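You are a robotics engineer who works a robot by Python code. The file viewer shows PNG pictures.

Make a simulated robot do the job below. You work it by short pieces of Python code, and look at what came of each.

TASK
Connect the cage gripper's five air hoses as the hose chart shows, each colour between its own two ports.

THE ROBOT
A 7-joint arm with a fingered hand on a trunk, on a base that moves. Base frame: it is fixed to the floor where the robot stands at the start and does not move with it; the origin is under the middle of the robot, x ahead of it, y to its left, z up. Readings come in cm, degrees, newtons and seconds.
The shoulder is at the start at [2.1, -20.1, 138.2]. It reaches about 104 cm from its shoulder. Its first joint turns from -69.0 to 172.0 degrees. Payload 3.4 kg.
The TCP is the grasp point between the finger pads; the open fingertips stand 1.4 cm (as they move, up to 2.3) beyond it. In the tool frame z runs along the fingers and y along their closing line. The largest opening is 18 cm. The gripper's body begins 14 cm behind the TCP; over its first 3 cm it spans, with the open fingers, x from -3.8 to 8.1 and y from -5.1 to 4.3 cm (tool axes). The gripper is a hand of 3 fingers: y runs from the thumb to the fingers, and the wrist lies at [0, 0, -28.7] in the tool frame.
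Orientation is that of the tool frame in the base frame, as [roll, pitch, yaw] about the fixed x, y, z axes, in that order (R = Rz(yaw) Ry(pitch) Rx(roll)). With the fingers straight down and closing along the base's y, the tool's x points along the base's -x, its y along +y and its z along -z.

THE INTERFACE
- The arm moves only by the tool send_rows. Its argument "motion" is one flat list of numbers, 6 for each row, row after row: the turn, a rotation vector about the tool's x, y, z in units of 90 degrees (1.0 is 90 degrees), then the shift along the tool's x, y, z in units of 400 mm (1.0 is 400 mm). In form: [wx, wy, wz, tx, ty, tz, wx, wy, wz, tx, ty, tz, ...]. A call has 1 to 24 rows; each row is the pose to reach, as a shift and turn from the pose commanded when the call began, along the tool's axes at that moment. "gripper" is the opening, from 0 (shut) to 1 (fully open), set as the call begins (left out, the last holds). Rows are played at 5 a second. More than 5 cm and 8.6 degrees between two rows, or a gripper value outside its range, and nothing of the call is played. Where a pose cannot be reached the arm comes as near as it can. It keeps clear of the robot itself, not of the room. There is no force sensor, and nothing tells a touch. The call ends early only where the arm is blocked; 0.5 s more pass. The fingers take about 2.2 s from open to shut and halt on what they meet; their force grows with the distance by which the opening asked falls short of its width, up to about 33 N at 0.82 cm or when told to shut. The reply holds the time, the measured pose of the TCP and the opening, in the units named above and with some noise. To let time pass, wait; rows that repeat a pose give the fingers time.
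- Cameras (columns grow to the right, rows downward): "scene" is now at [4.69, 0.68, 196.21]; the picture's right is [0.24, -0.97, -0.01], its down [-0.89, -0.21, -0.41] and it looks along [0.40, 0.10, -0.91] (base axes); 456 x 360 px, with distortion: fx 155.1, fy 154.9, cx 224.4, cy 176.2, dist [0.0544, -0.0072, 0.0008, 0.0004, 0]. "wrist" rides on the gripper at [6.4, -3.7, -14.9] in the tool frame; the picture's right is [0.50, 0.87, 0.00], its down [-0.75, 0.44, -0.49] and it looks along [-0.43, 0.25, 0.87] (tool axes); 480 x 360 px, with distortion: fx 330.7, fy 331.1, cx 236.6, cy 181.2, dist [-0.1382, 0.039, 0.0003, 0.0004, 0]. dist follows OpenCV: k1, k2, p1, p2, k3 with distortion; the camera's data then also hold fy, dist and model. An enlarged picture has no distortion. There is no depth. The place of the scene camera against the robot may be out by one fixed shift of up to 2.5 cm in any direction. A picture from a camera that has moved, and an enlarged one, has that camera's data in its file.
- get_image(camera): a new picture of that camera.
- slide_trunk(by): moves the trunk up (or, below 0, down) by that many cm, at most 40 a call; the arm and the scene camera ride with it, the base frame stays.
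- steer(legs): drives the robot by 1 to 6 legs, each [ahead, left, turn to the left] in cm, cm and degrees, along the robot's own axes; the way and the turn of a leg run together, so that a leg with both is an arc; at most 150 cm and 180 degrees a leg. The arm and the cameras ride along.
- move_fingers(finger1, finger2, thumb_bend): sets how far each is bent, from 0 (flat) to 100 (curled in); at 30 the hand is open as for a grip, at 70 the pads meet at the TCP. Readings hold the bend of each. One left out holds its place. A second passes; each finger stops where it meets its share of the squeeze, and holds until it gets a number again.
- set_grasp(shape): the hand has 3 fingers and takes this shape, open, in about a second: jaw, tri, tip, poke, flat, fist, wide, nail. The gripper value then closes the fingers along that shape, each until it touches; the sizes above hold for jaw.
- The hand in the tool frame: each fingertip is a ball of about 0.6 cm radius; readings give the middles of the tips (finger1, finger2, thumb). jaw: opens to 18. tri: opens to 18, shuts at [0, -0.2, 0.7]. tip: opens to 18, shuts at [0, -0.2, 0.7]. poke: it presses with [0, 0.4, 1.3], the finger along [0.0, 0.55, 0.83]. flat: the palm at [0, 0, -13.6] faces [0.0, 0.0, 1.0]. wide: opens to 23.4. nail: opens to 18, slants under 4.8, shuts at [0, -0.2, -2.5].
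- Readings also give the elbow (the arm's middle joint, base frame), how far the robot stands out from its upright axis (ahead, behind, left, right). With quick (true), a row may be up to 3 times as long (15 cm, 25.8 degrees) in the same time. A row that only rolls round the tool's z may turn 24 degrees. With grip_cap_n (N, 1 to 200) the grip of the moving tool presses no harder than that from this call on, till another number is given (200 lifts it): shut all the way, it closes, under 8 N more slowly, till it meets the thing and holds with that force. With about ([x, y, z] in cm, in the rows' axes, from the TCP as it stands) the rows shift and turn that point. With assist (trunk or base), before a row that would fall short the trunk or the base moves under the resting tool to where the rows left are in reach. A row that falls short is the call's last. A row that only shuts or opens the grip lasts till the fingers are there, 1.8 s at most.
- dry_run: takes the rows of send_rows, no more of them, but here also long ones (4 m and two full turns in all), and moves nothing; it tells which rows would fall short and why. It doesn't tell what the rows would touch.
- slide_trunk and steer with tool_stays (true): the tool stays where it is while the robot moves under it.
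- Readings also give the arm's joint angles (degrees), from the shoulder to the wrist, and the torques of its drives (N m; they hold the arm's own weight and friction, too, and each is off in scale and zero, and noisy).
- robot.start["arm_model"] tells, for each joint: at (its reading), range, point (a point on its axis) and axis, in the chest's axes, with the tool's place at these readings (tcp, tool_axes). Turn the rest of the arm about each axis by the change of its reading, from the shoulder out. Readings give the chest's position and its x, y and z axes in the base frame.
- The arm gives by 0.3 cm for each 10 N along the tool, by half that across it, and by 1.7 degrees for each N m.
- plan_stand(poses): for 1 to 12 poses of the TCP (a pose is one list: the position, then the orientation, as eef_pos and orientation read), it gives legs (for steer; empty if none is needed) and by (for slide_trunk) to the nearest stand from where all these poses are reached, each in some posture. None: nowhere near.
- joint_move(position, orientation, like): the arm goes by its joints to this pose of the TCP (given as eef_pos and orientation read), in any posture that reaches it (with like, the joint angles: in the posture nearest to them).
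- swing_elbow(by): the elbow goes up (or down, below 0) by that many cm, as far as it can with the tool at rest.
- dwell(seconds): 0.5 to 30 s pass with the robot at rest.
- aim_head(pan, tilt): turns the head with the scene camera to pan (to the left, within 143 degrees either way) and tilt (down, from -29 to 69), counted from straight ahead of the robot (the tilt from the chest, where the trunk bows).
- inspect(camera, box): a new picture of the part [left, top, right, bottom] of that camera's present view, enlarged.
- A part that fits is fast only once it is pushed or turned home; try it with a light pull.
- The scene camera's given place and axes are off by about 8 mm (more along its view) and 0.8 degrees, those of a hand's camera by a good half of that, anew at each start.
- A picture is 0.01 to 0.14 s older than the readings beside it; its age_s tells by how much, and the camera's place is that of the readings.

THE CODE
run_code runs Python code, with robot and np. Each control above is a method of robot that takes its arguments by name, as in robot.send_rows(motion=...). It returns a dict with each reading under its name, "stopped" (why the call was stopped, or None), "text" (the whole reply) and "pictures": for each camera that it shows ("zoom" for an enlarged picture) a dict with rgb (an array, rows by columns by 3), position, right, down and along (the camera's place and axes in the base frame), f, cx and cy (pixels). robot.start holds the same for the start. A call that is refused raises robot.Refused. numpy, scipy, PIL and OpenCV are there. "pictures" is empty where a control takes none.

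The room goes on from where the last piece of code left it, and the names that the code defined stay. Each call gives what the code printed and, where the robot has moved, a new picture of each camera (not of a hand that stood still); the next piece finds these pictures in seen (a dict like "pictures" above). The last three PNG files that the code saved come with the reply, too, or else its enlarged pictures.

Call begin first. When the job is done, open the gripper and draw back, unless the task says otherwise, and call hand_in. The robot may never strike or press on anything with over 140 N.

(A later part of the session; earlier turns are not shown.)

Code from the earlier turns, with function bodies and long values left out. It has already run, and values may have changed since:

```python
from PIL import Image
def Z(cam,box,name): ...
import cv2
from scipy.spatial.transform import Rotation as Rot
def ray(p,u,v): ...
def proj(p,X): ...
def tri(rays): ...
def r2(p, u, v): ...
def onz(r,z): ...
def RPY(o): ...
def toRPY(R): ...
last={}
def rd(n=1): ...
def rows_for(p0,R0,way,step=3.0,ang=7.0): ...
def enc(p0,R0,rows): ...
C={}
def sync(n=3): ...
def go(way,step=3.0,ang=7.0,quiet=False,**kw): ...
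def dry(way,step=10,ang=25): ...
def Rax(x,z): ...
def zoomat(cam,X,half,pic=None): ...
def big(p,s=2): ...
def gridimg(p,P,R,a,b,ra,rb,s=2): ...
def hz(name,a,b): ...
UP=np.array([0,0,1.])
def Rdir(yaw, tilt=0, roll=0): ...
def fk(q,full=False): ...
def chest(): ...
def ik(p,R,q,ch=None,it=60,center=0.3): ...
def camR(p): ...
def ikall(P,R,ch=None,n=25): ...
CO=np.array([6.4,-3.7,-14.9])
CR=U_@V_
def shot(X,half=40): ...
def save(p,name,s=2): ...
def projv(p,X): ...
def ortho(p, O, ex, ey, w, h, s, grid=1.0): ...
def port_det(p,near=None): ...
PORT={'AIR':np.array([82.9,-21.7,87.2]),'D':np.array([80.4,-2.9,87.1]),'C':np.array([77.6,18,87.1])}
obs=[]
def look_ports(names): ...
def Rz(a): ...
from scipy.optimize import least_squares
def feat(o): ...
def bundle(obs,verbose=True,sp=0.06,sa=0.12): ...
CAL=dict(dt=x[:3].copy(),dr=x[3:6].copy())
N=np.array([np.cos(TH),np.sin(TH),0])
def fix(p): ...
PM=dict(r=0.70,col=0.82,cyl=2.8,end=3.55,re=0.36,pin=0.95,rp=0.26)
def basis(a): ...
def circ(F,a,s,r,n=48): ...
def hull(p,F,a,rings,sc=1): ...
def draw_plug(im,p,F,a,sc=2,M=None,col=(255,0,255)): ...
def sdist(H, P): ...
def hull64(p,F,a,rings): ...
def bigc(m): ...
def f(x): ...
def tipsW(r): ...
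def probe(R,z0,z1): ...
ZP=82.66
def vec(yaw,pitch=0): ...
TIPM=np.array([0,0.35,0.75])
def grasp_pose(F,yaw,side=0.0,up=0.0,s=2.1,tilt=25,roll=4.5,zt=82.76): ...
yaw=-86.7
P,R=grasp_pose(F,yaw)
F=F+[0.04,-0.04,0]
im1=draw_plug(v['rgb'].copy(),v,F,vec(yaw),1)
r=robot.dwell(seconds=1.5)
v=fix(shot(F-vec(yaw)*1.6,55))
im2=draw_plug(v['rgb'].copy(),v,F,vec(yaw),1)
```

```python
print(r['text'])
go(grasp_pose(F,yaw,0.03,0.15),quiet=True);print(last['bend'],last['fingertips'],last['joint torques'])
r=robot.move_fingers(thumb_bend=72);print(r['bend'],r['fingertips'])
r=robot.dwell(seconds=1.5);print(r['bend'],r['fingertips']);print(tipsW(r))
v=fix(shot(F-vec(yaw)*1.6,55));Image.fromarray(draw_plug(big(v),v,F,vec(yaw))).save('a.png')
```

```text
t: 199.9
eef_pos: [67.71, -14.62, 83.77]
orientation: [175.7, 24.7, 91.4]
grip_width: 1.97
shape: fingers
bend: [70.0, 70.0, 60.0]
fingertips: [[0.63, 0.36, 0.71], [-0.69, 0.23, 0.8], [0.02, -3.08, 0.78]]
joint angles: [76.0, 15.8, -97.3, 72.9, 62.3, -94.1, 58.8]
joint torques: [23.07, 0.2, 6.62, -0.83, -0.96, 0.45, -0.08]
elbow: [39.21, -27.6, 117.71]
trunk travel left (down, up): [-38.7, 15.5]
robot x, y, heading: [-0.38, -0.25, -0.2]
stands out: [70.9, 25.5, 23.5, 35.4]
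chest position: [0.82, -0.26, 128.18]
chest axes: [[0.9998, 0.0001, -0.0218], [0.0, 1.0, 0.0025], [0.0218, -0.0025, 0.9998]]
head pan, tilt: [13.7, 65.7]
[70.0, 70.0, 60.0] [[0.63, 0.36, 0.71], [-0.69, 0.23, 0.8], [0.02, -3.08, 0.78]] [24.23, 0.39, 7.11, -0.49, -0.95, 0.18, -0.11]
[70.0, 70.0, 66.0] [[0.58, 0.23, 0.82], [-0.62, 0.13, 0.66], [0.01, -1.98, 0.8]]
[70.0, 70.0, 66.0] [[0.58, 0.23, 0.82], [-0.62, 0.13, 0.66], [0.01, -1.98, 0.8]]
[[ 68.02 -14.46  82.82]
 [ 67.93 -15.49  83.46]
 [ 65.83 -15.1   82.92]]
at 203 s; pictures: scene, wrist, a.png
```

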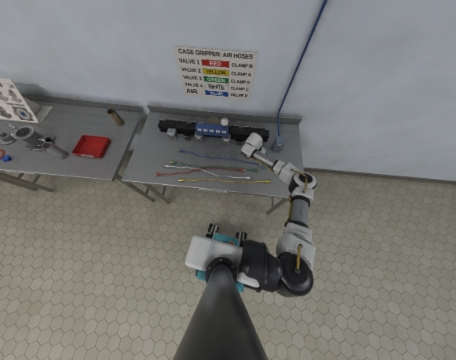

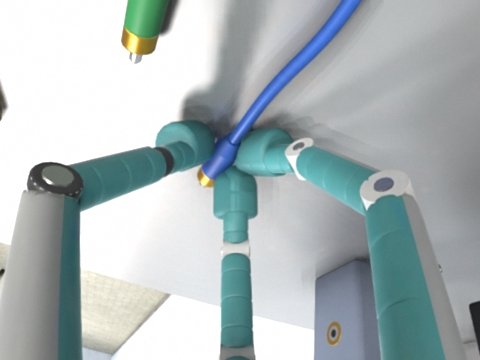

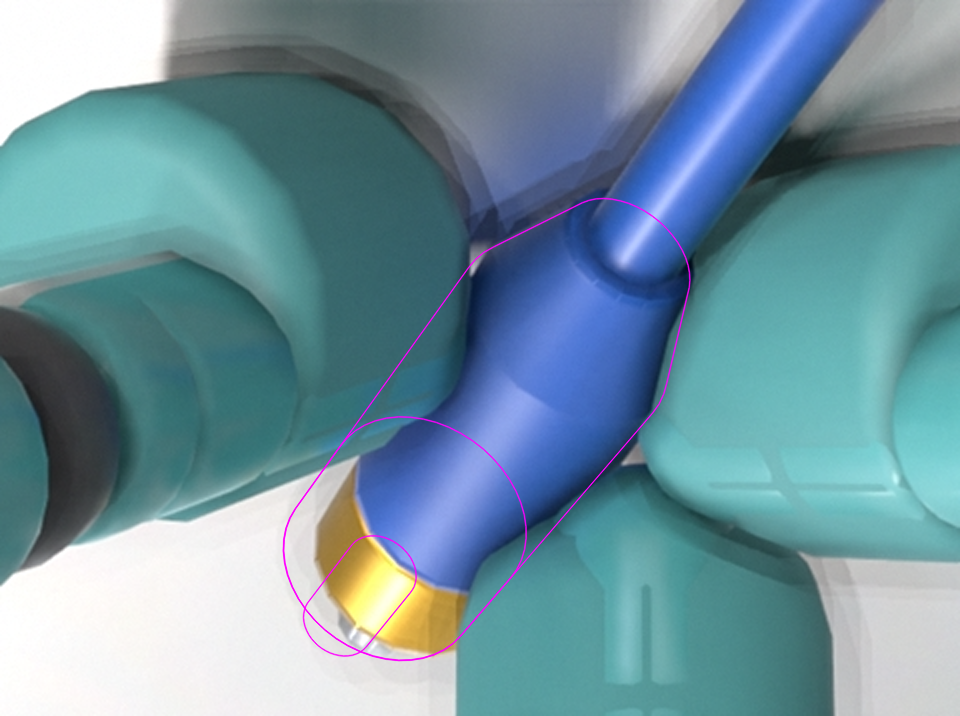

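```python
def toolpic(p):
    # the picture's camera expressed in the tool frame (calibrated)
    q=dict(p);q['position']=CO+CR@CAL['dt'];q['right'],q['down'],q['along']=(CR@Rot.from_rotvec(CAL['dr']).as_matrix()).T;q['fixed']=True;return q
HB=[178,112,274,184+0]
def handshot(box=(170,120,274,198)):
    r=robot.inspect(camera='wrist',box=list(box));return r['pictures']['zoom']
h0=handshot()
go((C['p']+[0,0,1.5],C['R']),step=0.5);h1=handshot();print(last['fingertips'])
go((C['p']+[0,0,3.5],C['R']),step=1);h2=handshot();print(last['fingertips'])
robot.dwell(seconds=5);h3=handshot()
Image.fromarray(np.vstack([np.hstack([h0['rgb'],h1['rgb']]),np.hstack([h2['rgb'],h3['rgb']])])).save('a.png')
```

```text
at [67.92, -14.65, 85.2] err [ 0.06 -0.06 -0.11] [ 0.31  0.34 -0.06] w 0.74 q [76.9, 16.3, -96.5, 74.2, 62.6, -95.3, 58.9]
[[0.66, 0.13, 0.69], [-0.51, 0.18, 0.69], [0.01, -1.98, 0.8]]
at [67.8, -14.6, 88.66] err [-0.06 -0.01 -0.15] [ 0.21  0.33 -0.06] w 0.74 q [79.8, 17.4, -95.7, 77.1, 64.7, -97.9, 59.3]
[[0.66, 0.13, 0.69], [-0.51, 0.18, 0.69], [0.01, -1.98, 0.8]]
at 211 s; pictures: scene, wrist, a.png
```

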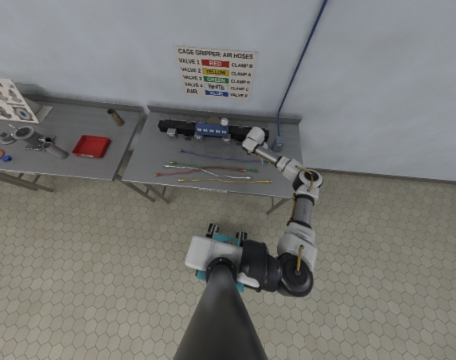

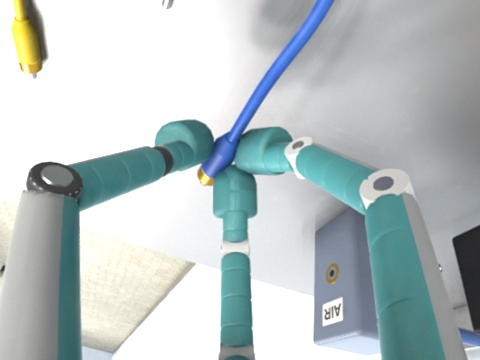

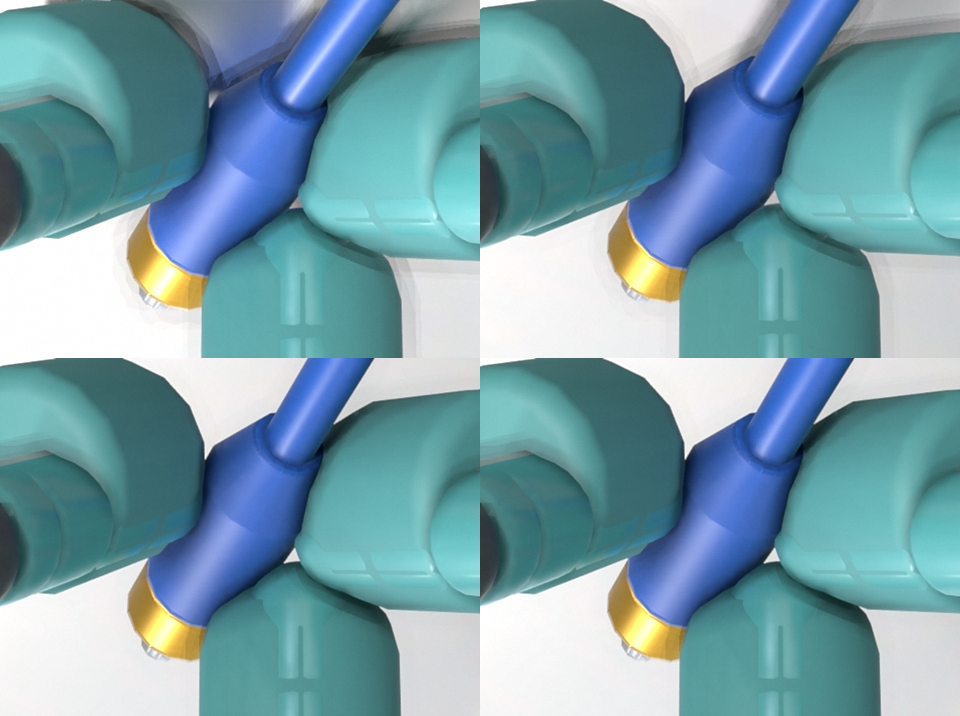

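```python
from scipy.ndimage import map_coordinates
def tealmask(rgb):
    h=cv2.cvtColor(cv2.GaussianBlur(rgb,(0,0),1),cv2.COLOR_RGB2HSV)
    m=((h[...,0]>78)&(h[...,0]<98)&(h[...,1]>55)).astype(np.uint8)
    return cv2.morphologyEx(m,cv2.MORPH_OPEN,np.ones((7,7)))
def samples(p,F,a,ref):
    # (s, radius, angle, kind) of the visible edges
    M=PM;a,e1,e2=basis(a);c=p['position'];S=[]
    cone=(M['r']-M['re'])/(M['end']-M['cyl'])
    def vis(X,n): return (c-X)@n>0.05*np.linalg.norm(c-X)*np.linalg.norm(n)
    for t in np.linspace(0,2*np.pi,60,endpoint=False):
        n=np.cos(t)*e1+np.sin(t)*e2
        X=F+M['r']*n
        if vis(X,n) or vis(X,a): S.append((0,M['r'],t,0))
        if vis(X-a*M['col'],n): S.append((M['col'],M['r'],t,0))
        X=F-a*M['cyl']+M['r']*n
        if vis(X,n) or vis(X,n-cone*a): S.append((M['cyl'],M['r'],t,0))
        X=F-a*M['end']+M['re']*n
        if vis(X,n-cone*a) and round(t/(2*np.pi)*60)%2==0: S.append((M['end'],M['re'],t,0))
    for s in np.arange(0.08,M['end']-0.05,0.07):
        r=M['r'] if s<M['cyl'] else M['r']-cone*(s-M['cyl']);k=0 if s<M['cyl'] else cone
        w=c-(F-a*s);A,B=w@e1,w@e2;q=(r+k*(w@a))/np.hypot(A,B)
        if abs(q)<1:
            for sg in(-1,1): S.append((s,r,np.arctan2(B,A)+sg*np.arccos(q),1+(k>0)))
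    return np.array(S)
def spts(S,F,a):
    a,e1,e2=basis(a);n=np.outer(np.cos(S[:,2]),e1)+np.outer(np.sin(S[:,2]),e2);tg=-np.outer(np.sin(S[:,2]),e1)+np.outer(np.cos(S[:,2]),e2)
    X=F-np.outer(S[:,0],a)+S[:,1:2]*n
    cone=(PM['r']-PM['re'])/(PM['end']-PM['cyl'])
    T=np.where(S[:,3:4]==0,tg,np.where(S[:,3:4]==1,a,a+cone*n));return X,T
def fit_plug(p,F,a,sF=(.3,.3,.3),sa=(8,8),rng_=(14,9,5,3,3),show=True):
    F0=np.array(F,float);a0,e1,e2=basis(np.array(a,float));x=np.zeros(5)
    im=cv2.GaussianBlur(p['rgb'].astype(np.float32),(0,0),0.8);lg=np.log(im+25)
    ch=np.dstack([lg.mean(2)*0.6,(lg[...,0]-lg[...,2]),(lg[...,1]-(lg[...,0]+lg[...,2])/2)])
    bad=cv2.dilate(tealmask(p['rgb']),np.ones((7,7)));H,W=bad.shape
    def pose(x):
        aa=a0+e1*x[3]+e2*x[4];aa/=np.linalg.norm(aa);return F0-a0*1.8+x[:3]+aa*1.8,aa
    for k in rng_:
        F,a=pose(x);S=samples(p,F,a,a0);X,T=spts(S,F,a)
        uv=np.c_[projv(p,X)];t=np.c_[projv(p,X+0.01*T)]-uv;t/=np.linalg.norm(t,axis=1)[:,None];n=np.c_[-t[:,1],t[:,0]]
        d=np.arange(-k-1,k+1.01,0.5);G=0
        for o in(-2,0,2):
            Q=uv[:,None]+n[:,None]*d[None,:,None]+t[:,None]*o
            G=G+np.stack([map_coordinates(ch[...,i],[Q[...,1],Q[...,0]],order=1,mode='nearest') for i in range(3)],-1)/3
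        g=np.linalg.norm(G[:,4:]-G[:,:-4],axis=2);d=d[2:-2]
        j=np.argmax(g*(1-0.3*(d/k)**2),1);gm=g[np.arange(len(j)),j];Y=uv+n*d[j][:,None]
        ii=lambda Y:(np.clip(Y[:,1],0,H-1).astype(int),np.clip(Y[:,0],0,W-1).astype(int))
        ok=(gm>0.02)&(bad[ii(Y)]==0)&(bad[ii(uv)]==0)&(j>0)&(j<len(d)-1)&(uv[:,0]>3)&(uv[:,0]<W-3)&(uv[:,1]>3)&(uv[:,1]<H-3)
        w=np.clip(gm/0.08,0.3,1)[ok];S,Y,n=S[ok],Y[ok],n[ok]
        def f(x):
            X,_=spts(S,*pose(x));e=((np.c_[projv(p,X)]-Y)*n).sum(1);c=max(1.0,k/4)
            return np.r_[w*np.sign(e)*c*np.sqrt(np.log1p((e/c)**2))/1.2,x[:3]/np.array(sF),x[3:]/np.radians(sa)]
        s=least_squares(f,x,x_scale=0.01);x=s.x
    F,a=pose(x);X,_=spts(S,F,a);e=((np.c_[projv(p,X)]-Y)*n).sum(1);sd=np.sqrt(np.diag(np.linalg.inv(s.jac.T@s.jac)))
    out=draw_plug(big(p),p,F,a)
    for y,ee in zip(Y,e): cv2.circle(out,tuple(int(round(q)) for q in (y+.5)*2-.5),2,(0,255,0) if abs(ee)<1.5 else (255,0,0),-1)
    if show: print('fit: n',len(e),'inl',(abs(e)<1.5).sum(),'med %.2f'%np.median(abs(e)),'sd',sd[:3],np.degrees(sd[3:]))
    return F,a,out
Pg,Rg=grasp_pose(F,yaw,0.03,0.15)
Ft0=Rg.T@(F-Pg);at0=Rg.T@vec(yaw);print(Ft0,at0)
hp=toolpic(handshot())
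Ft,at,out=fit_plug(hp,Ft0+[0,0.1,0],at0);print(Ft,at,'in the grasp frame',Rg@(Ft-Ft0),Rg@at);Image.fromarray(out).save('a.png')
for t in last['fingertips']:
    d=np.array(t)-Ft;print('s',-d@at,'dist',np.linalg.norm(np.cross(d,at)))
```

```text
[-1.73 -0.99  2.  ] [-0.91 -0.    0.42]
fit: n 102 inl 92 med 0.48 sd [0.03 0.01 0.07] [0.11 0.27]
[-1.96 -0.71  2.18] [-0.89  0.07  0.44] in the grasp frame [ 0.3  -0.26 -0.04] [ 0.13 -0.99 -0.02]
s 2.9386883797961096 dist 1.0675418409833375
s 1.8880068016999956 dist 1.2387805525319482
s 2.4616638019957193 dist 1.1567016491899027
at 211 s; pictures: a.png
```

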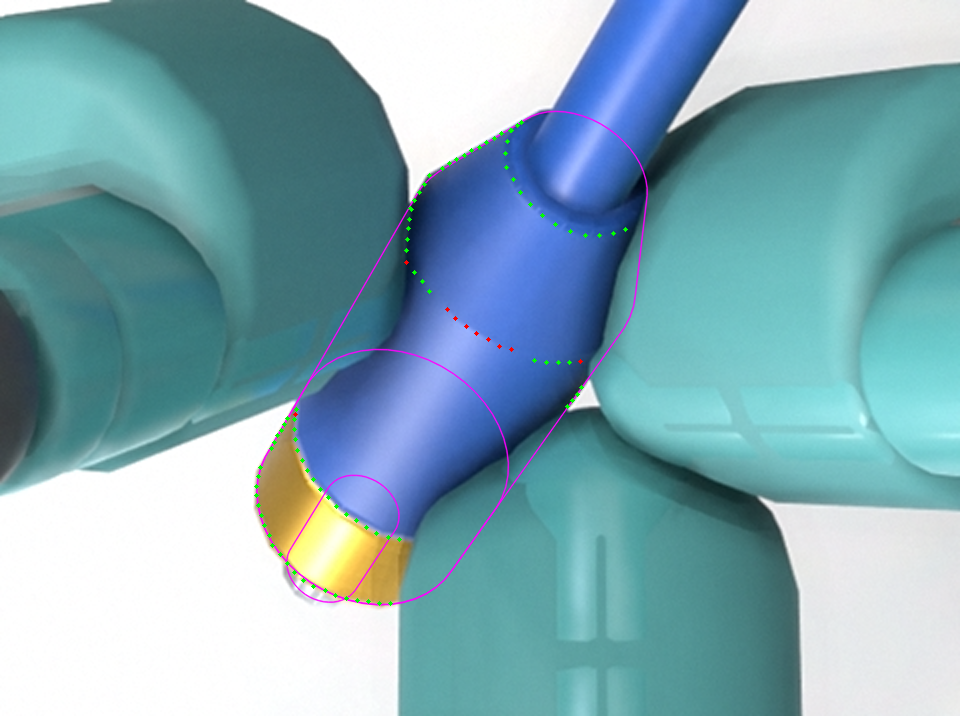

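```python
PM['pin']=0.98
RING=dict(ro=0.891,ri=0.55)
def fit_ring(p,X,n,sX=(.5,.5,.5),rng_=(30,15,6,3,3),hide=None,free_r=False,show=True):
    X0=np.array(X,float);n,e1,e2=basis(np.array(n,float));x=np.zeros(4)
    im=cv2.GaussianBlur(p['rgb'].astype(np.float32),(0,0),0.8);ch=(im[...,0]-im[...,2])/(im.sum(2)+30)
    bad=tealmask(p['rgb'])
    if hide is not None:
        for rings in ([(0,PM['r']),(PM['cyl'],PM['r']),(PM['end'],PM['re'])],[(0,PM['rp']),(-PM['pin'],PM['rp'])]):
            cv2.fillConvexPoly(bad,np.round(hull(p,hide[0],hide[1],rings)).astype(np.int32),1)
    bad=cv2.dilate(bad,np.ones((9,9)));H,W=bad.shape
    t=np.linspace(0,2*np.pi,72,endpoint=False);D=np.outer(np.cos(t),e1)+np.outer(np.sin(t),e2);D=np.vstack([D,D]);T=np.cross(n,D)
    inner=np.r_[np.zeros(72),np.ones(72)]
    def pts(x): return X0+x[:3]+D*np.where(inner>0,RING['ri']+x[3],RING['ro'])[:,None]
    for k in rng_:
        P=pts(x);uv=np.c_[projv(p,P)];tg=np.c_[projv(p,P+0.01*T)]-uv;tg/=np.linalg.norm(tg,axis=1)[:,None];nn=np.c_[-tg[:,1],tg[:,0]]
        nn*=np.sign(((np.c_[projv(p,P+0.01*D)]-uv)*nn).sum(1))[:,None]*np.where(inner>0,1,-1)[:,None]   # toward the brass
        d=np.arange(-k-1,k+1.01,0.25);Q=uv[:,None]+nn[:,None]*d[None,:,None]
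        G=map_coordinates(ch,[Q[...,1],Q[...,0]],order=1,mode='nearest');g=G[:,8:]-G[:,:-8];d=d[4:-4]
        j=np.argmax(g*(1-0.3*(d/k)**2),1);gm=g[np.arange(len(j)),j];Y=uv+nn*d[j][:,None]
        ii=lambda Y:(np.clip(Y[:,1],0,H-1).astype(int),np.clip(Y[:,0],0,W-1).astype(int))
        ok=(gm>0.06)&(bad[ii(Y)]==0)&(j>0)&(j<len(d)-1)&(uv[:,0]>3)&(uv[:,0]<W-3)&(uv[:,1]>3)&(uv[:,1]<H-3)
        def f(x):
            e=((np.c_[projv(p,pts(x))]-Y)*nn).sum(1)[ok];c=max(1.0,k/4)
            return np.r_[np.sign(e)*c*np.sqrt(np.log1p((e/c)**2))/1.0,x[:3]/np.array(sX),x[3]/(0.1 if free_r else 1e-4)]
        s=least_squares(f,x,x_scale=0.01);x=s.x
    e=((np.c_[projv(p,pts(x))]-Y)*nn).sum(1)[ok];sd=np.sqrt(np.diag(np.linalg.inv(s.jac.T@s.jac)))
    out=big(p).copy()
    for r_ in (RING['ro'],RING['ri']+x[3],0.3):
        cv2.polylines(out,[np.round(hull(p,X0+x[:3],n,[(0,r_)],2)*8).astype(np.int32)],True,(0,255,255),1,cv2.LINE_AA,3)
    for y,ee in zip(Y[ok],e): cv2.circle(out,tuple(int(round(q)) for q in (y+.5)*2-.5),2,(0,255,0) if abs(ee)<1.5 else (255,0,0),-1)
    if show: print('ring: n',len(e),'inl',(abs(e)<1.5).sum(),'med %.2f'%np.median(abs(e)),'sd',sd[:3],'dri %.3f'%x[3])
    return X0+x[:3],out,int((abs(e)<1.5).sum())
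for o in obs[:12]:
    X,out,_=fit_ring(fix(o['pic']),PORT[o['n']],N,free_r=True);d=X-PORT[o['n']];print('   ',o['n'],d,'along ray %.2f'%(d@ray(fix(o['pic']),*o['det']['uv'])[1]))
def align(at,axis,roll=0):
    # tool orientation that puts the held plug along 'axis', the hand upright but for roll
    a=at/np.linalg.norm(at);zt=np.array([0,0,1.]);zt=zt-a*(a@zt);zt/=np.linalg.norm(zt)
    b=np.array(axis,float);b/=np.linalg.norm(b);zw=-UP-b*(b@-UP);zw/=np.linalg.norm(zw)
    return Rot.from_rotvec(b*np.radians(roll)).as_matrix()@np.column_stack([b,zw,np.cross(b,zw)])@np.column_stack([a,zt,np.cross(a,zt)]).T
def plug_pose(X,axis,roll=0):
    R=align(at,axis,roll);return np.array(X)-R@Ft,R
go([plug_pose([70,-19,90],vec(-45)),plug_pose(PORT['AIR']-N*6+UP*1,N),plug_pose(PORT['AIR']-N*4,N)],step=1.5,ang=5)
```

```text
ring: n 144 inl 144 med 0.24 sd [0.04 0.01 0.02] dri 0.013
    AIR [-0.08 -0.05  0.03] along ray -0.10
ring: n 144 inl 142 med 0.26 sd [0.05 0.07 0.03] dri 0.022
    D [ 0.07  0.11 -0.07] along ray 0.14
ring: n 144 inl 144 med 0.24 sd [0.04 0.01 0.03] dri 0.013
    AIR [0.08 0.1  0.06] along ray 0.04
ring: n 144 inl 144 med 0.29 sd [0.05 0.07 0.04] dri 0.021
    D [ 0.23  0.24 -0.02] along ray 0.30
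ring: n 130 inl 129 med 0.25 sd [0.04 0.03 0.03] dri 0.011
    AIR [-0.02 -0.09  0.18] along ray -0.15
ring: n 144 inl 144 med 0.25 sd [0.06 0.26 0.07] dri 0.025
    C [0.21 0.36 0.05] along ray 0.37
ring: n 144 inl 144 med 0.25 sd [0.05 0.01 0.03] dri 0.015
    AIR [-0.13 -0.07 -0.12] along ray -0.04
ring: n 144 inl 144 med 0.25 sd [0.06 0.02 0.02] dri 0.016
    AIR [-0.13  0.01 -0.05] along ray -0.10
ring: n 144 inl 143 med 0.24 sd [0.05 0.02 0.02] dri 0.022
    D [ 0.33  0.08 -0.14] along ray 0.36
ring: n 144 inl 144 med 0.22 sd [0.06 0.04 0.05] dri 0.024
    D [ 0.37  0.23 -0.27] along ray 0.52
ring: n 144 inl 144 med 0.25 sd [0.07 0.13 0.06] dri 0.030
    C [ 0.42  0.58 -0.33] along ray 0.79
ring: n 144 inl 144 med 0.27 sd [0.04 0.01 0.03] dri 0.014
    D [-0.13 -0.01 -0.03] along ray -0.08
at [74.98, -22.1, 88.58] err [-0.05  0.06 -0.04] [ 0.02  0.13 -0.23] w 0.73 q [84.9, 42.5, -104.2, 91.2, 63.2, -53.8, -33.2]
at 216 s; pictures: scene, wrist
```

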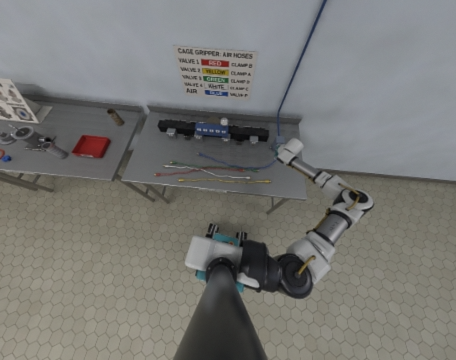

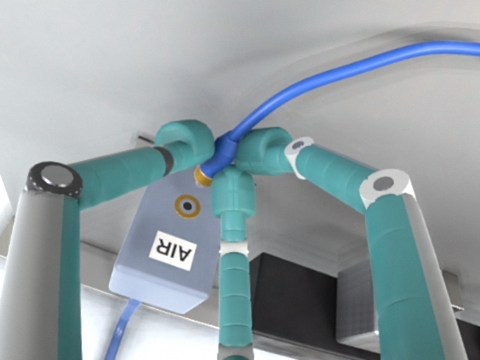

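```python
RING.update(ro=0.894,ri=0.564)
def measure(name,axis=None,refit=True,ringprior=None,fn='a.png'):
    global Ft,at
    axis=N if axis is None else axis
    robot.dwell(seconds=0.5)
    r=robot.inspect(camera='wrist',box=[170,120,274,198]);raw=r['pictures']['zoom'];hp=toolpic(raw)
    if refit:
        F1,a1,o1=fit_plug(hp,Ft,at,sF=(.15,.15,.15),sa=(4,4));print('  plug moved in hand',F1-Ft,np.degrees(a1-at));Ft,at=F1,a1
    else: o1=draw_plug(big(hp),hp,Ft,at)
    w=fix(raw);Rw=camR(w)@camR(hp).T;pw=w['position']-Rw@hp['position']   # measured tool pose
    Xt=Rw.T@(PORT[name]-pw);nt=Rw.T@axis
    wp=toolpic(robot.start['pictures']['wrist']);u,v=proj(wp,Xt)
    rp=toolpic(robot.inspect(camera='wrist',box=[float(u-40),float(v-30),float(u+40),float(v+30)])['pictures']['zoom'])
    Xr,o2,ninl=fit_ring(rp,Xt,nt,hide=(Ft,at),sX=ringprior or (.4,.4,.4))
    o2=draw_plug(o2,rp,Ft,at)
    Image.fromarray(np.hstack([cv2.resize(o1,None,fx=.7,fy=.7,interpolation=cv2.INTER_AREA)[:500],cv2.resize(o2,None,fx=.7,fy=.7,interpolation=cv2.INTER_AREA)[:500]])).save(fn)
    B=np.array(basis(axis))
    d=B@(Rw@(Xr-Ft));d0=B@(Rw@(Xt-Ft));aw=B@(Rw@at)
    print('  port - collar (ahead,left,up): ring',d,' by map',d0,' plug dir (left,up) deg',np.degrees(aw[1:]),' port seen at',pw+Rw@Xr)
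    return dict(d=d,d0=d0,aw=aw,Xr=Xr,X=pw+Rw@Xr,n=ninl,Rw=Rw,pw=pw)
m=measure('AIR')
```

```text
fit: n 97 inl 88 med 0.48 sd [0.03 0.01 0.06] [0.13 0.32]
  plug moved in hand [-0.18 -0.18 -0.06] [-3.06 -4.56 -7.06]
ring: n 144 inl 144 med 0.26 sd [0.02 0.01 0.03] dri -0.000
  port - collar (ahead,left,up): ring [ 3.89  0.1  -0.01]  by map [3.88 0.11 0.02]  plug dir (left,up) deg [-4.95  7.29]  port seen at [ 81.76 -22.07  87.47]
at 217 s; pictures: scene, wrist, a.png
```

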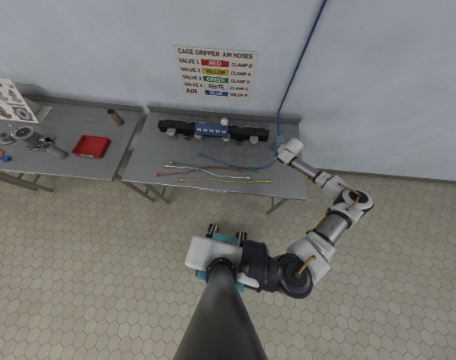

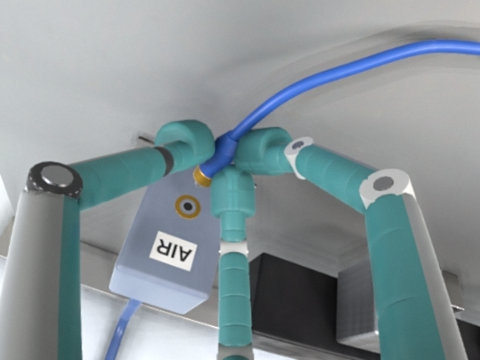

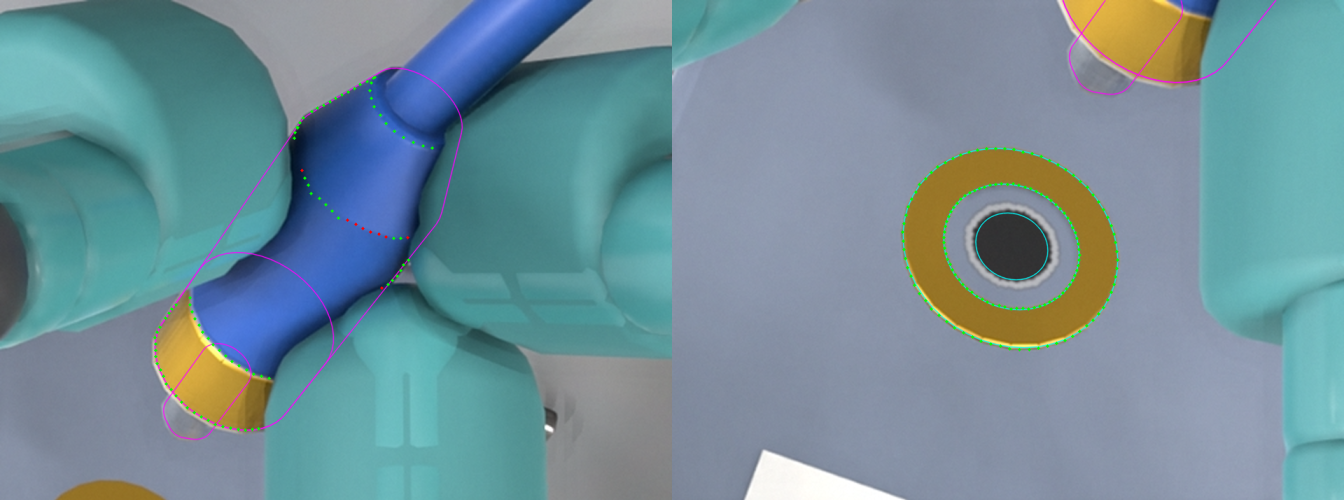

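```python
m=measure('AIR')
def correct(m,gap,axis=None,turn=1.0,off=(0,0),step=0.5):
    # move so that the collar stands 'gap' before the port, on its axis
    axis=N if axis is None else axis
    B=np.array(basis(axis));aw=B.T@m['aw'];ax=np.cross(aw,axis)
    dR=Rot.from_rotvec(ax*turn).as_matrix();R=dR@C['R']
    Fw=C['p']+C['R']@Ft+B.T@(m['d']-[gap,-off[0],-off[1]])
    return go((Fw-R@Ft,R),step=step,ang=3,quiet=True)
correct(m,2.2);m=measure('AIR')
```

```text
fit: n 96 inl 85 med 0.42 sd [0.03 0.01 0.06] [0.12 0.33]
  plug moved in hand [-0.05  0.01  0.08] [-0.13 -0.07 -0.41]
ring: n 144 inl 144 med 0.26 sd [0.02 0.01 0.03] dri -0.000
  port - collar (ahead,left,up): ring [3.81 0.08 0.04]  by map [3.8  0.09 0.07]  plug dir (left,up) deg [-5.02  7.71]  port seen at [ 81.76 -22.07  87.48]
fit: n 5 inl 4 med 0.51 sd [0.09 0.1  0.14] [3.44 3.51]
  plug moved in hand [ 0.01  0.04 -0.03] [-0.02 -1.87 -0.22]
ring: n 139 inl 138 med 0.26 sd [0.02 0.   0.03] dri -0.000
  port - collar (ahead,left,up): ring [ 2.33 -0.09 -0.17]  by map [ 2.27 -0.27 -0.11]  plug dir (left,up) deg [-1.99 -0.01]  port seen at [ 81.79 -21.88  87.44]
at 221 s; pictures: scene, wrist, a.png
```

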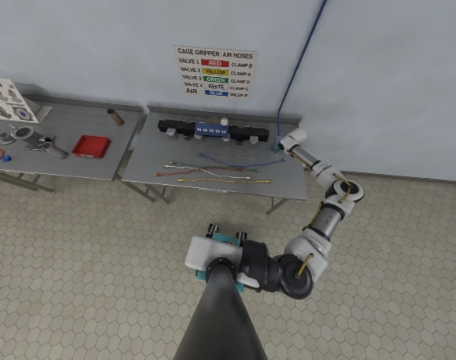

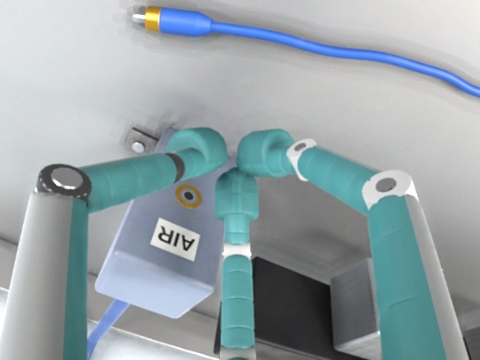

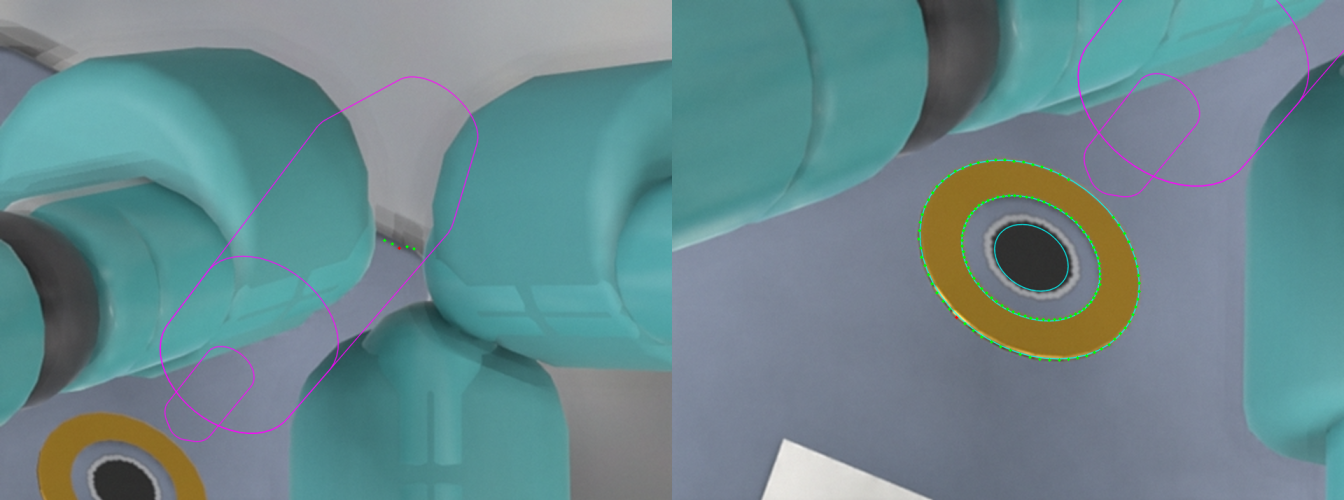

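```python
print(last['bend'],last['fingertips'])
go((C['p']-N*3+UP*4,C['R']),quiet=True)
r=robot.move_fingers(finger1=58,finger2=58,thumb_bend=0);r=robot.dwell(seconds=1.5);print(r['bend'],r['fingertips'])
def RB(yaw,tilt=0,roll=0):
    a=vec(yaw);t=np.radians(tilt)
    return Rot.from_rotvec(a*np.radians(roll)).as_matrix()@Rax(np.cross(UP,a),-UP*np.cos(t)+a*np.sin(t))
go(([70,-20,92],RB(-80,0)))
robot.dwell(seconds=0.5)
w=fix(robot.get_image(camera='wrist')['pictures']['wrist'])
Image.fromarray(ortho(w,[72,-20,ZP],[0,-1,0],[1,0,0],24,18,40)).save('a.png')
```

```text
[70.0, 70.0, 67.0] [[0.52, 0.37, 0.74], [-0.61, 0.23, 0.72], [0.04, -1.28, 0.72]]
[57.0, 57.0, 1.0] [[3.1, 1.85, 0.71], [-3.09, 1.72, 0.73], [-0.03, -13.81, -1.54]]
at [69.83, -19.97, 91.89] err [-0.17  0.03 -0.11] [ 0.14  0.33 -0.  ] w 14.51 q [83.8, 30.2, -89.3, 73.3, 84.8, -85.6, 123.3]
at 232 s; pictures: scene, wrist, a.png
```

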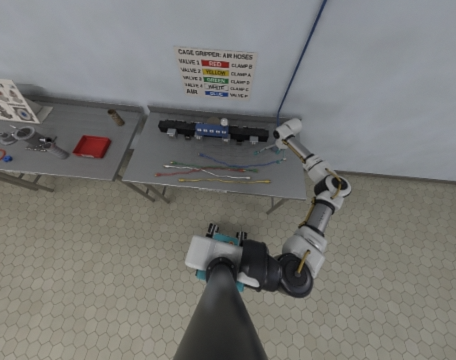

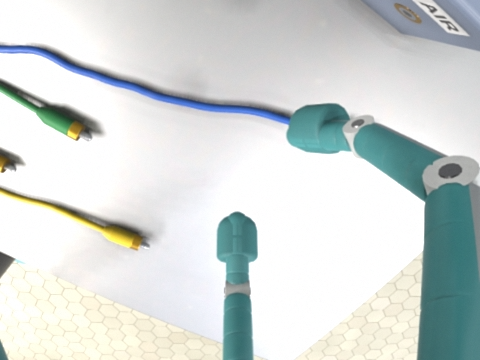

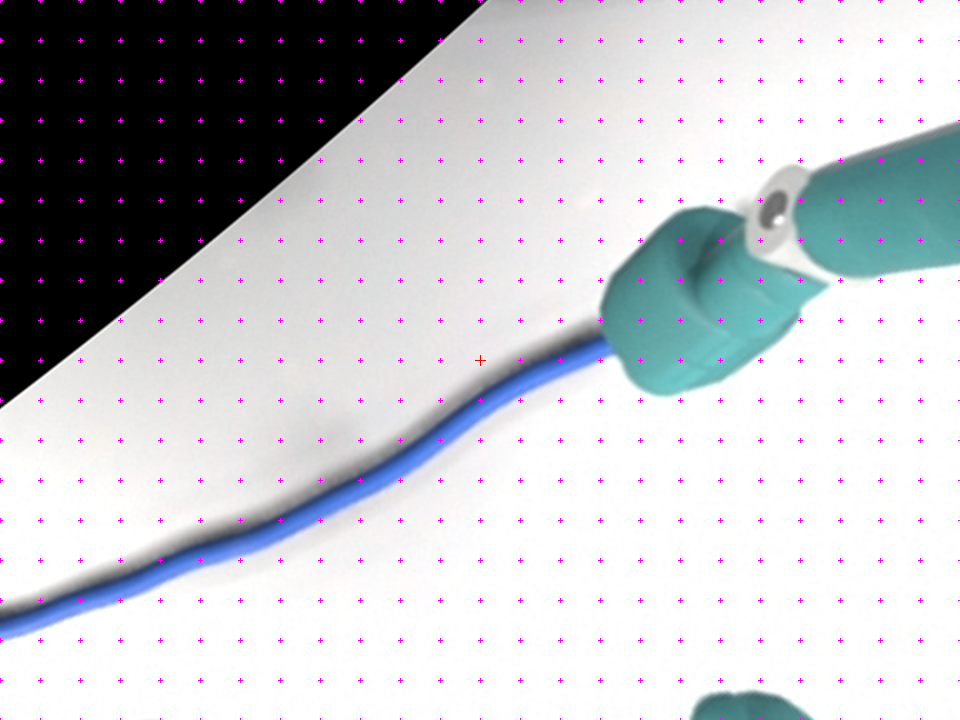

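```python
PINCH=np.array([0,0.72,0.75])
def pinch_pose(F,yaw,up=0.0,s=1.8,tilt=3,zt=82.80):
    a=vec(yaw);R=RB(yaw,tilt);M=np.array(F,float)-a*s;M[2]=zt+up
    return M-R@PINCH,R
def brass(p):
    im=cv2.GaussianBlur(p['rgb'],(0,0),1);h=cv2.cvtColor(im,cv2.COLOR_RGB2HSV)
    return cv2.morphologyEx(((h[...,0]>12)&(h[...,0]<32)&(h[...,1]>110)).astype(np.uint8),cv2.MORPH_CLOSE,np.ones((7,7)))
def view(F,yaw,half=70,w=10,h=7.5,s=96):
    robot.dwell(seconds=0.5)
    v=fix(shot(np.array(F)-vec(yaw)*1.4,half));a=vec(yaw)
    return v,ortho(v,F,a,np.cross(UP,a),w,h,s)
F=np.array([73.4,-27.5,ZP]);yaw=-78
go(pinch_pose(F,yaw,4))
v,o=view(F,yaw);Image.fromarray(o).save('a.png')
```

```text
at [72.78, -24.9, 87.42] err [-0.09  0.1  -0.09] [ 0.33  0.38 -0.1 ] w 14.51 q [80.7, 27.1, -90.5, 60.8, 81.8, -82.2, 112.7]
at 233 s; pictures: scene, wrist, a.png
```

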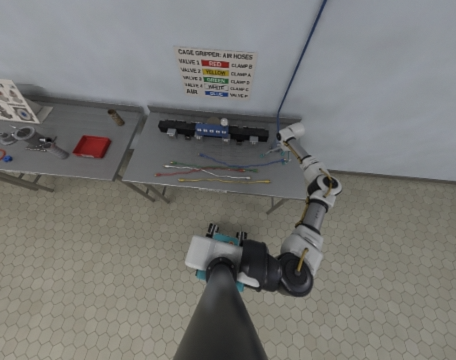

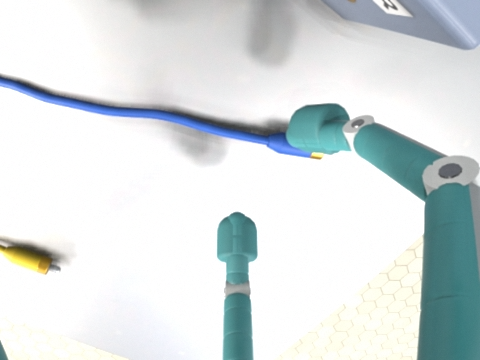

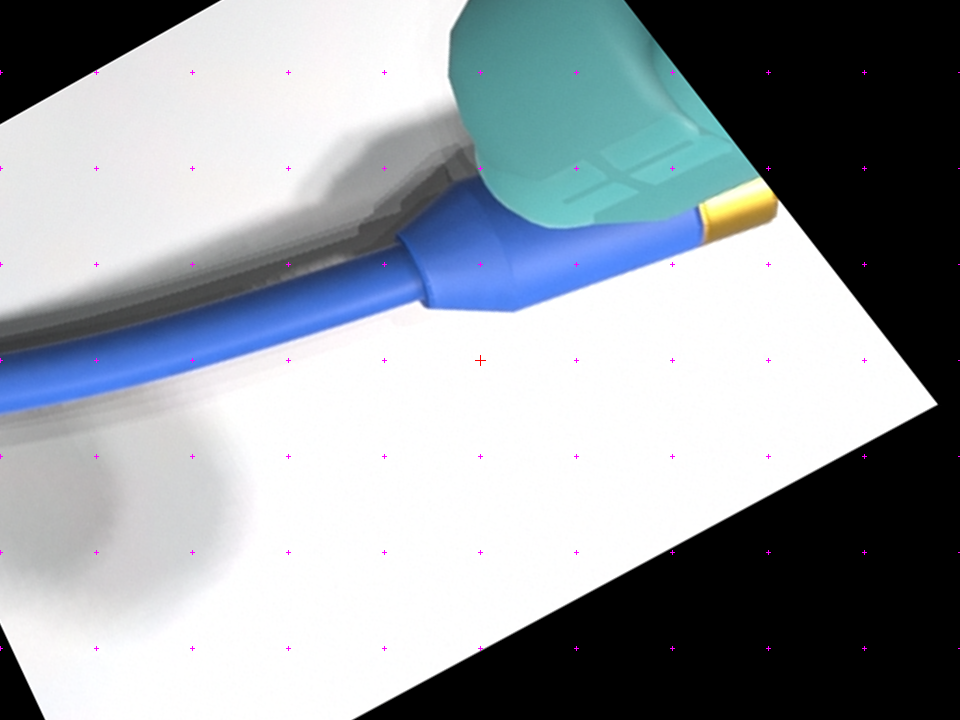

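```python
def upd(F,yaw,rear,front):
    # pixels in the 960x720 ortho picture (96 px/cm) of the plug's rear end and of the collar's face
    a=vec(yaw);l=np.cross(UP,a);W=lambda q:np.array(F)+a*(q[0]-480)/96+l*(360-q[1])/96
    A,B=W(rear),W(front);d=B-A;return (A+B)/2+d/np.linalg.norm(d)*1.8,np.degrees(np.arctan2(d[1],d[0]))
def refine(F,yaw,move=True,up=3.0,lat=1.2,sF=0.4,rng_=(25,14,9,5,3,3),fn='a.png'):
    if move:
        P,R=pinch_pose(F,yaw,up);go((P+np.cross(UP,vec(yaw))*lat+vec(yaw)*0.5,R),quiet=True)
    robot.dwell(seconds=0.5)
    v=fix(shot(np.array(F)-vec(yaw)*1.5,56))
    F1,a1,out=fit_plug(v,F,vec(yaw),sF=(sF,sF,0.02),sa=(10,0.5),rng_=rng_);Image.fromarray(out).save(fn)
    y1=np.degrees(np.arctan2(a1[1],a1[0]));print('F',F1,'yaw %.1f'%y1,'change',F1-F,'%.1f'%(y1-yaw));return F1,y1
F,yaw=upd(F,yaw,(413,271),(737,153))
F,yaw=refine(F,yaw)
```

```text
fit: n 199 inl 181 med 0.52 sd [0.   0.01 0.02] [0.2  0.35]
F [ 75.92 -29.74  82.65] yaw -58.5 change [-0.15 -0.07 -0.01] -0.6
at 235 s; pictures: scene, wrist, a.png
```

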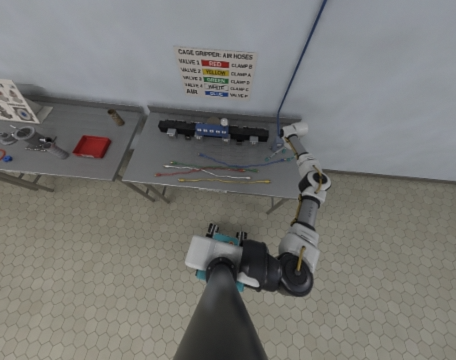

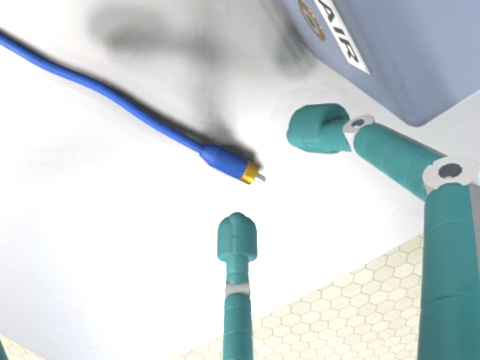

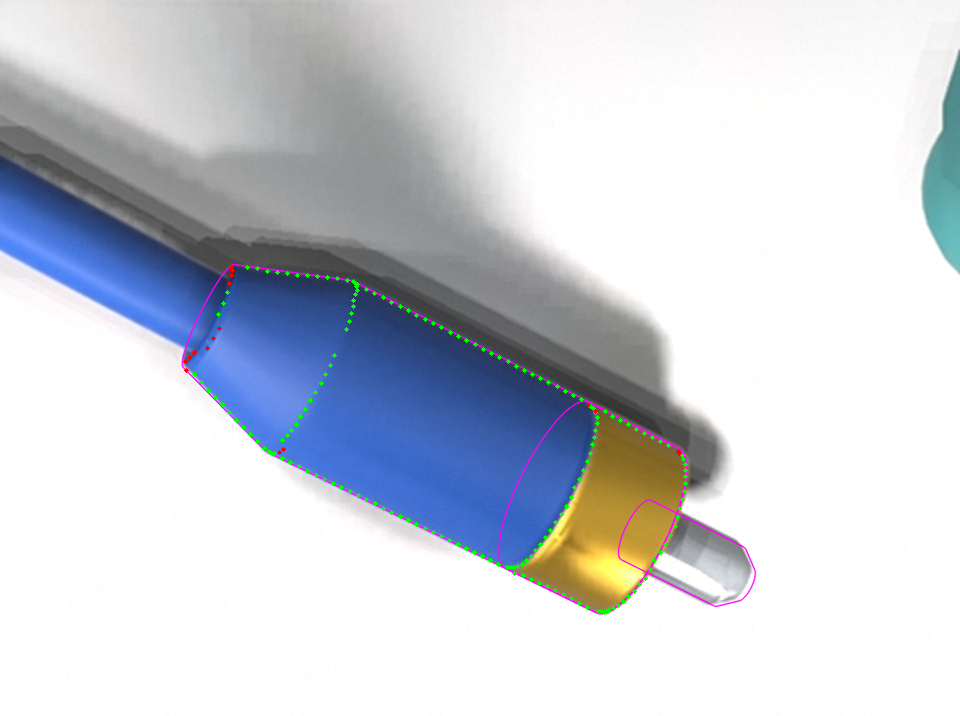

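```python
r=robot.move_fingers(finger1=63,finger2=63);r=robot.dwell(seconds=0.5);print(r['bend'],r['fingertips'])
go(pinch_pose(F,yaw,2),quiet=True);go(pinch_pose(F,yaw,0.5),quiet=True);go(pinch_pose(F,yaw,0.05));print(tipsW(last))
HBOX=[212,130,316,208]
h0=handshot(HBOX)
r=robot.move_fingers(finger1=76,finger2=76);print(r['bend'],r['fingertips'])
r=robot.dwell(seconds=1.5);print(r['bend'],r['fingertips']);print(tipsW(r))
h1=handshot(HBOX)
Image.fromarray(np.hstack([h0['rgb'],h1['rgb']])).save('a.png')
```

```text
[63.0, 63.0, 1.0] [[1.87, 1.09, 0.76], [-1.94, 1.13, 0.7], [-0.03, -13.81, -1.54]]
at [74.59, -27.62, 83.45] err [ 0.01 -0.06 -0.11] [-0.04  0.45 -0.06] w 13.72 q [79.0, 24.0, -93.0, 50.4, 83.2, -77.0, 86.4]
[[ 76.77 -27.61  82.73]
 [ 73.54 -29.63  82.82]
 [ 67.34 -15.79  84.31]]
[71.0, 70.0, 1.0] [[0.93, -0.16, 0.36], [-1.12, -0.04, 0.37], [-0.03, -13.81, -1.54]]
[71.0, 70.0, 1.0] [[0.93, -0.16, 0.36], [-1.12, -0.04, 0.37], [-0.03, -13.81, -1.54]]
[[ 75.3  -27.03  83.09]
 [ 73.61 -28.2   83.1 ]
 [ 67.33 -15.8   84.3 ]]
at 241 s; pictures: scene, wrist, a.png
```

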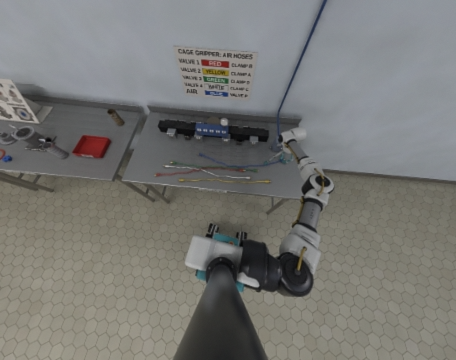

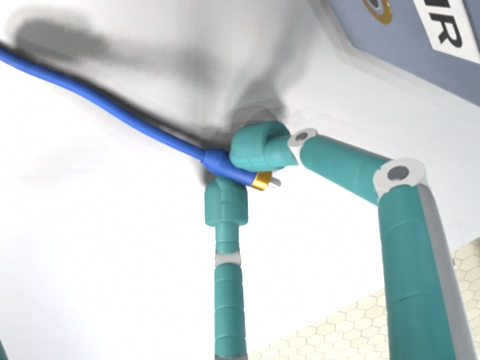

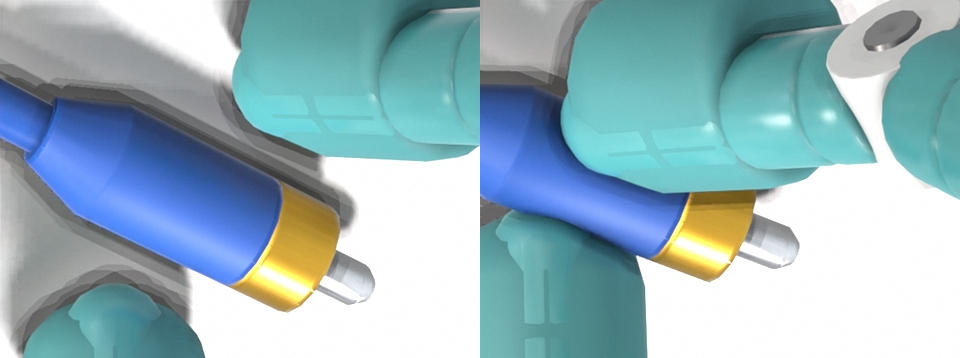

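```python
HBOX=[192,128,296,206]
def hfit(F0,a0,rng_=(25,14,9,5,3,3),sF=(.3,.3,.3),sa=(8,8),pr=True):
    hp=toolpic(handshot(HBOX));F1,a1,out=fit_plug(hp,F0,a0,sF=sF,sa=sa,rng_=rng_)
    T=np.array(last['fingertips'])[:2];d=T-F1
    if pr: print('  Ft',F1,'yaw %.1f pitch(up) %.1f'%(np.degrees(np.arctan2(a1[0],a1[1])),-np.degrees(np.arcsin(a1[2]))),'| tips s',-d@a1,'off',(d-np.outer(d@a1,a1)).ravel())
    return F1,a1,out
last.update(r)
Ft,at,o1=hfit(np.array([0.1,1.7,0.5]),np.array([0.08,1,0.03]),rng_=(35,25,14,9,5,3,3))
go((C['p']+[0,0,1.5],C['R']),step=0.5,quiet=True);Ft,at,o2=hfit(Ft,at)
go((C['p']+[0,0,3.5],C['R']),step=1,quiet=True);Ft,at,o3=hfit(Ft,at)
robot.dwell(seconds=5);Ft,at,o4=hfit(Ft,at)
def quad(L_,fn='a.png',s=0.65):
    L_=[cv2.resize(i,None,fx=s,fy=s,interpolation=cv2.INTER_AREA) for i in L_];h=min(i.shape[0] for i in L_);w=min(i.shape[1] for i in L_);L_=[i[:h,:w] for i in L_]
    if len(L_)%2: L_.append(np.zeros_like(L_[0]))
    Image.fromarray(np.vstack([np.hstack(L_[i:i+2]) for i in range(0,len(L_),2)])).save(fn)
quad([o1,o2,o3,o4])
```

```text
fit: n 129 inl 118 med 0.49 sd [0.01 0.01 0.03] [0.25 0.47]
  Ft [0.04 1.8  0.86] yaw 5.6 pitch(up) -3.0 | tips s [1.88 1.96] off [ 1.07 -0.08 -0.4  -0.97  0.12 -0.39]
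fit: n 126 inl 115 med 0.45 sd [0.01 0.01 0.03] [0.24 0.46]
  Ft [0.01 1.83 0.9 ] yaw 5.6 pitch(up) -1.7 | tips s [1.9  1.98] off [ 1.1  -0.09 -0.48 -0.94  0.11 -0.47]
fit: n 120 inl 112 med 0.48 sd [0.01 0.01 0.03] [0.24 0.46]
  Ft [-0.01  1.84  0.89] yaw 5.3 pitch(up) -0.8 | tips s [1.91 1.98] off [ 1.11 -0.1  -0.5  -0.93  0.09 -0.49]
fit: n 123 inl 114 med 0.49 sd [0.01 0.01 0.03] [0.24 0.47]
  Ft [-0.01  1.84  0.89] yaw 5.3 pitch(up) -0.6 | tips s [1.91 1.98] off [ 1.12 -0.1  -0.51 -0.93  0.09 -0.5 ]
at 248 s; pictures: scene, wrist, a.png
```

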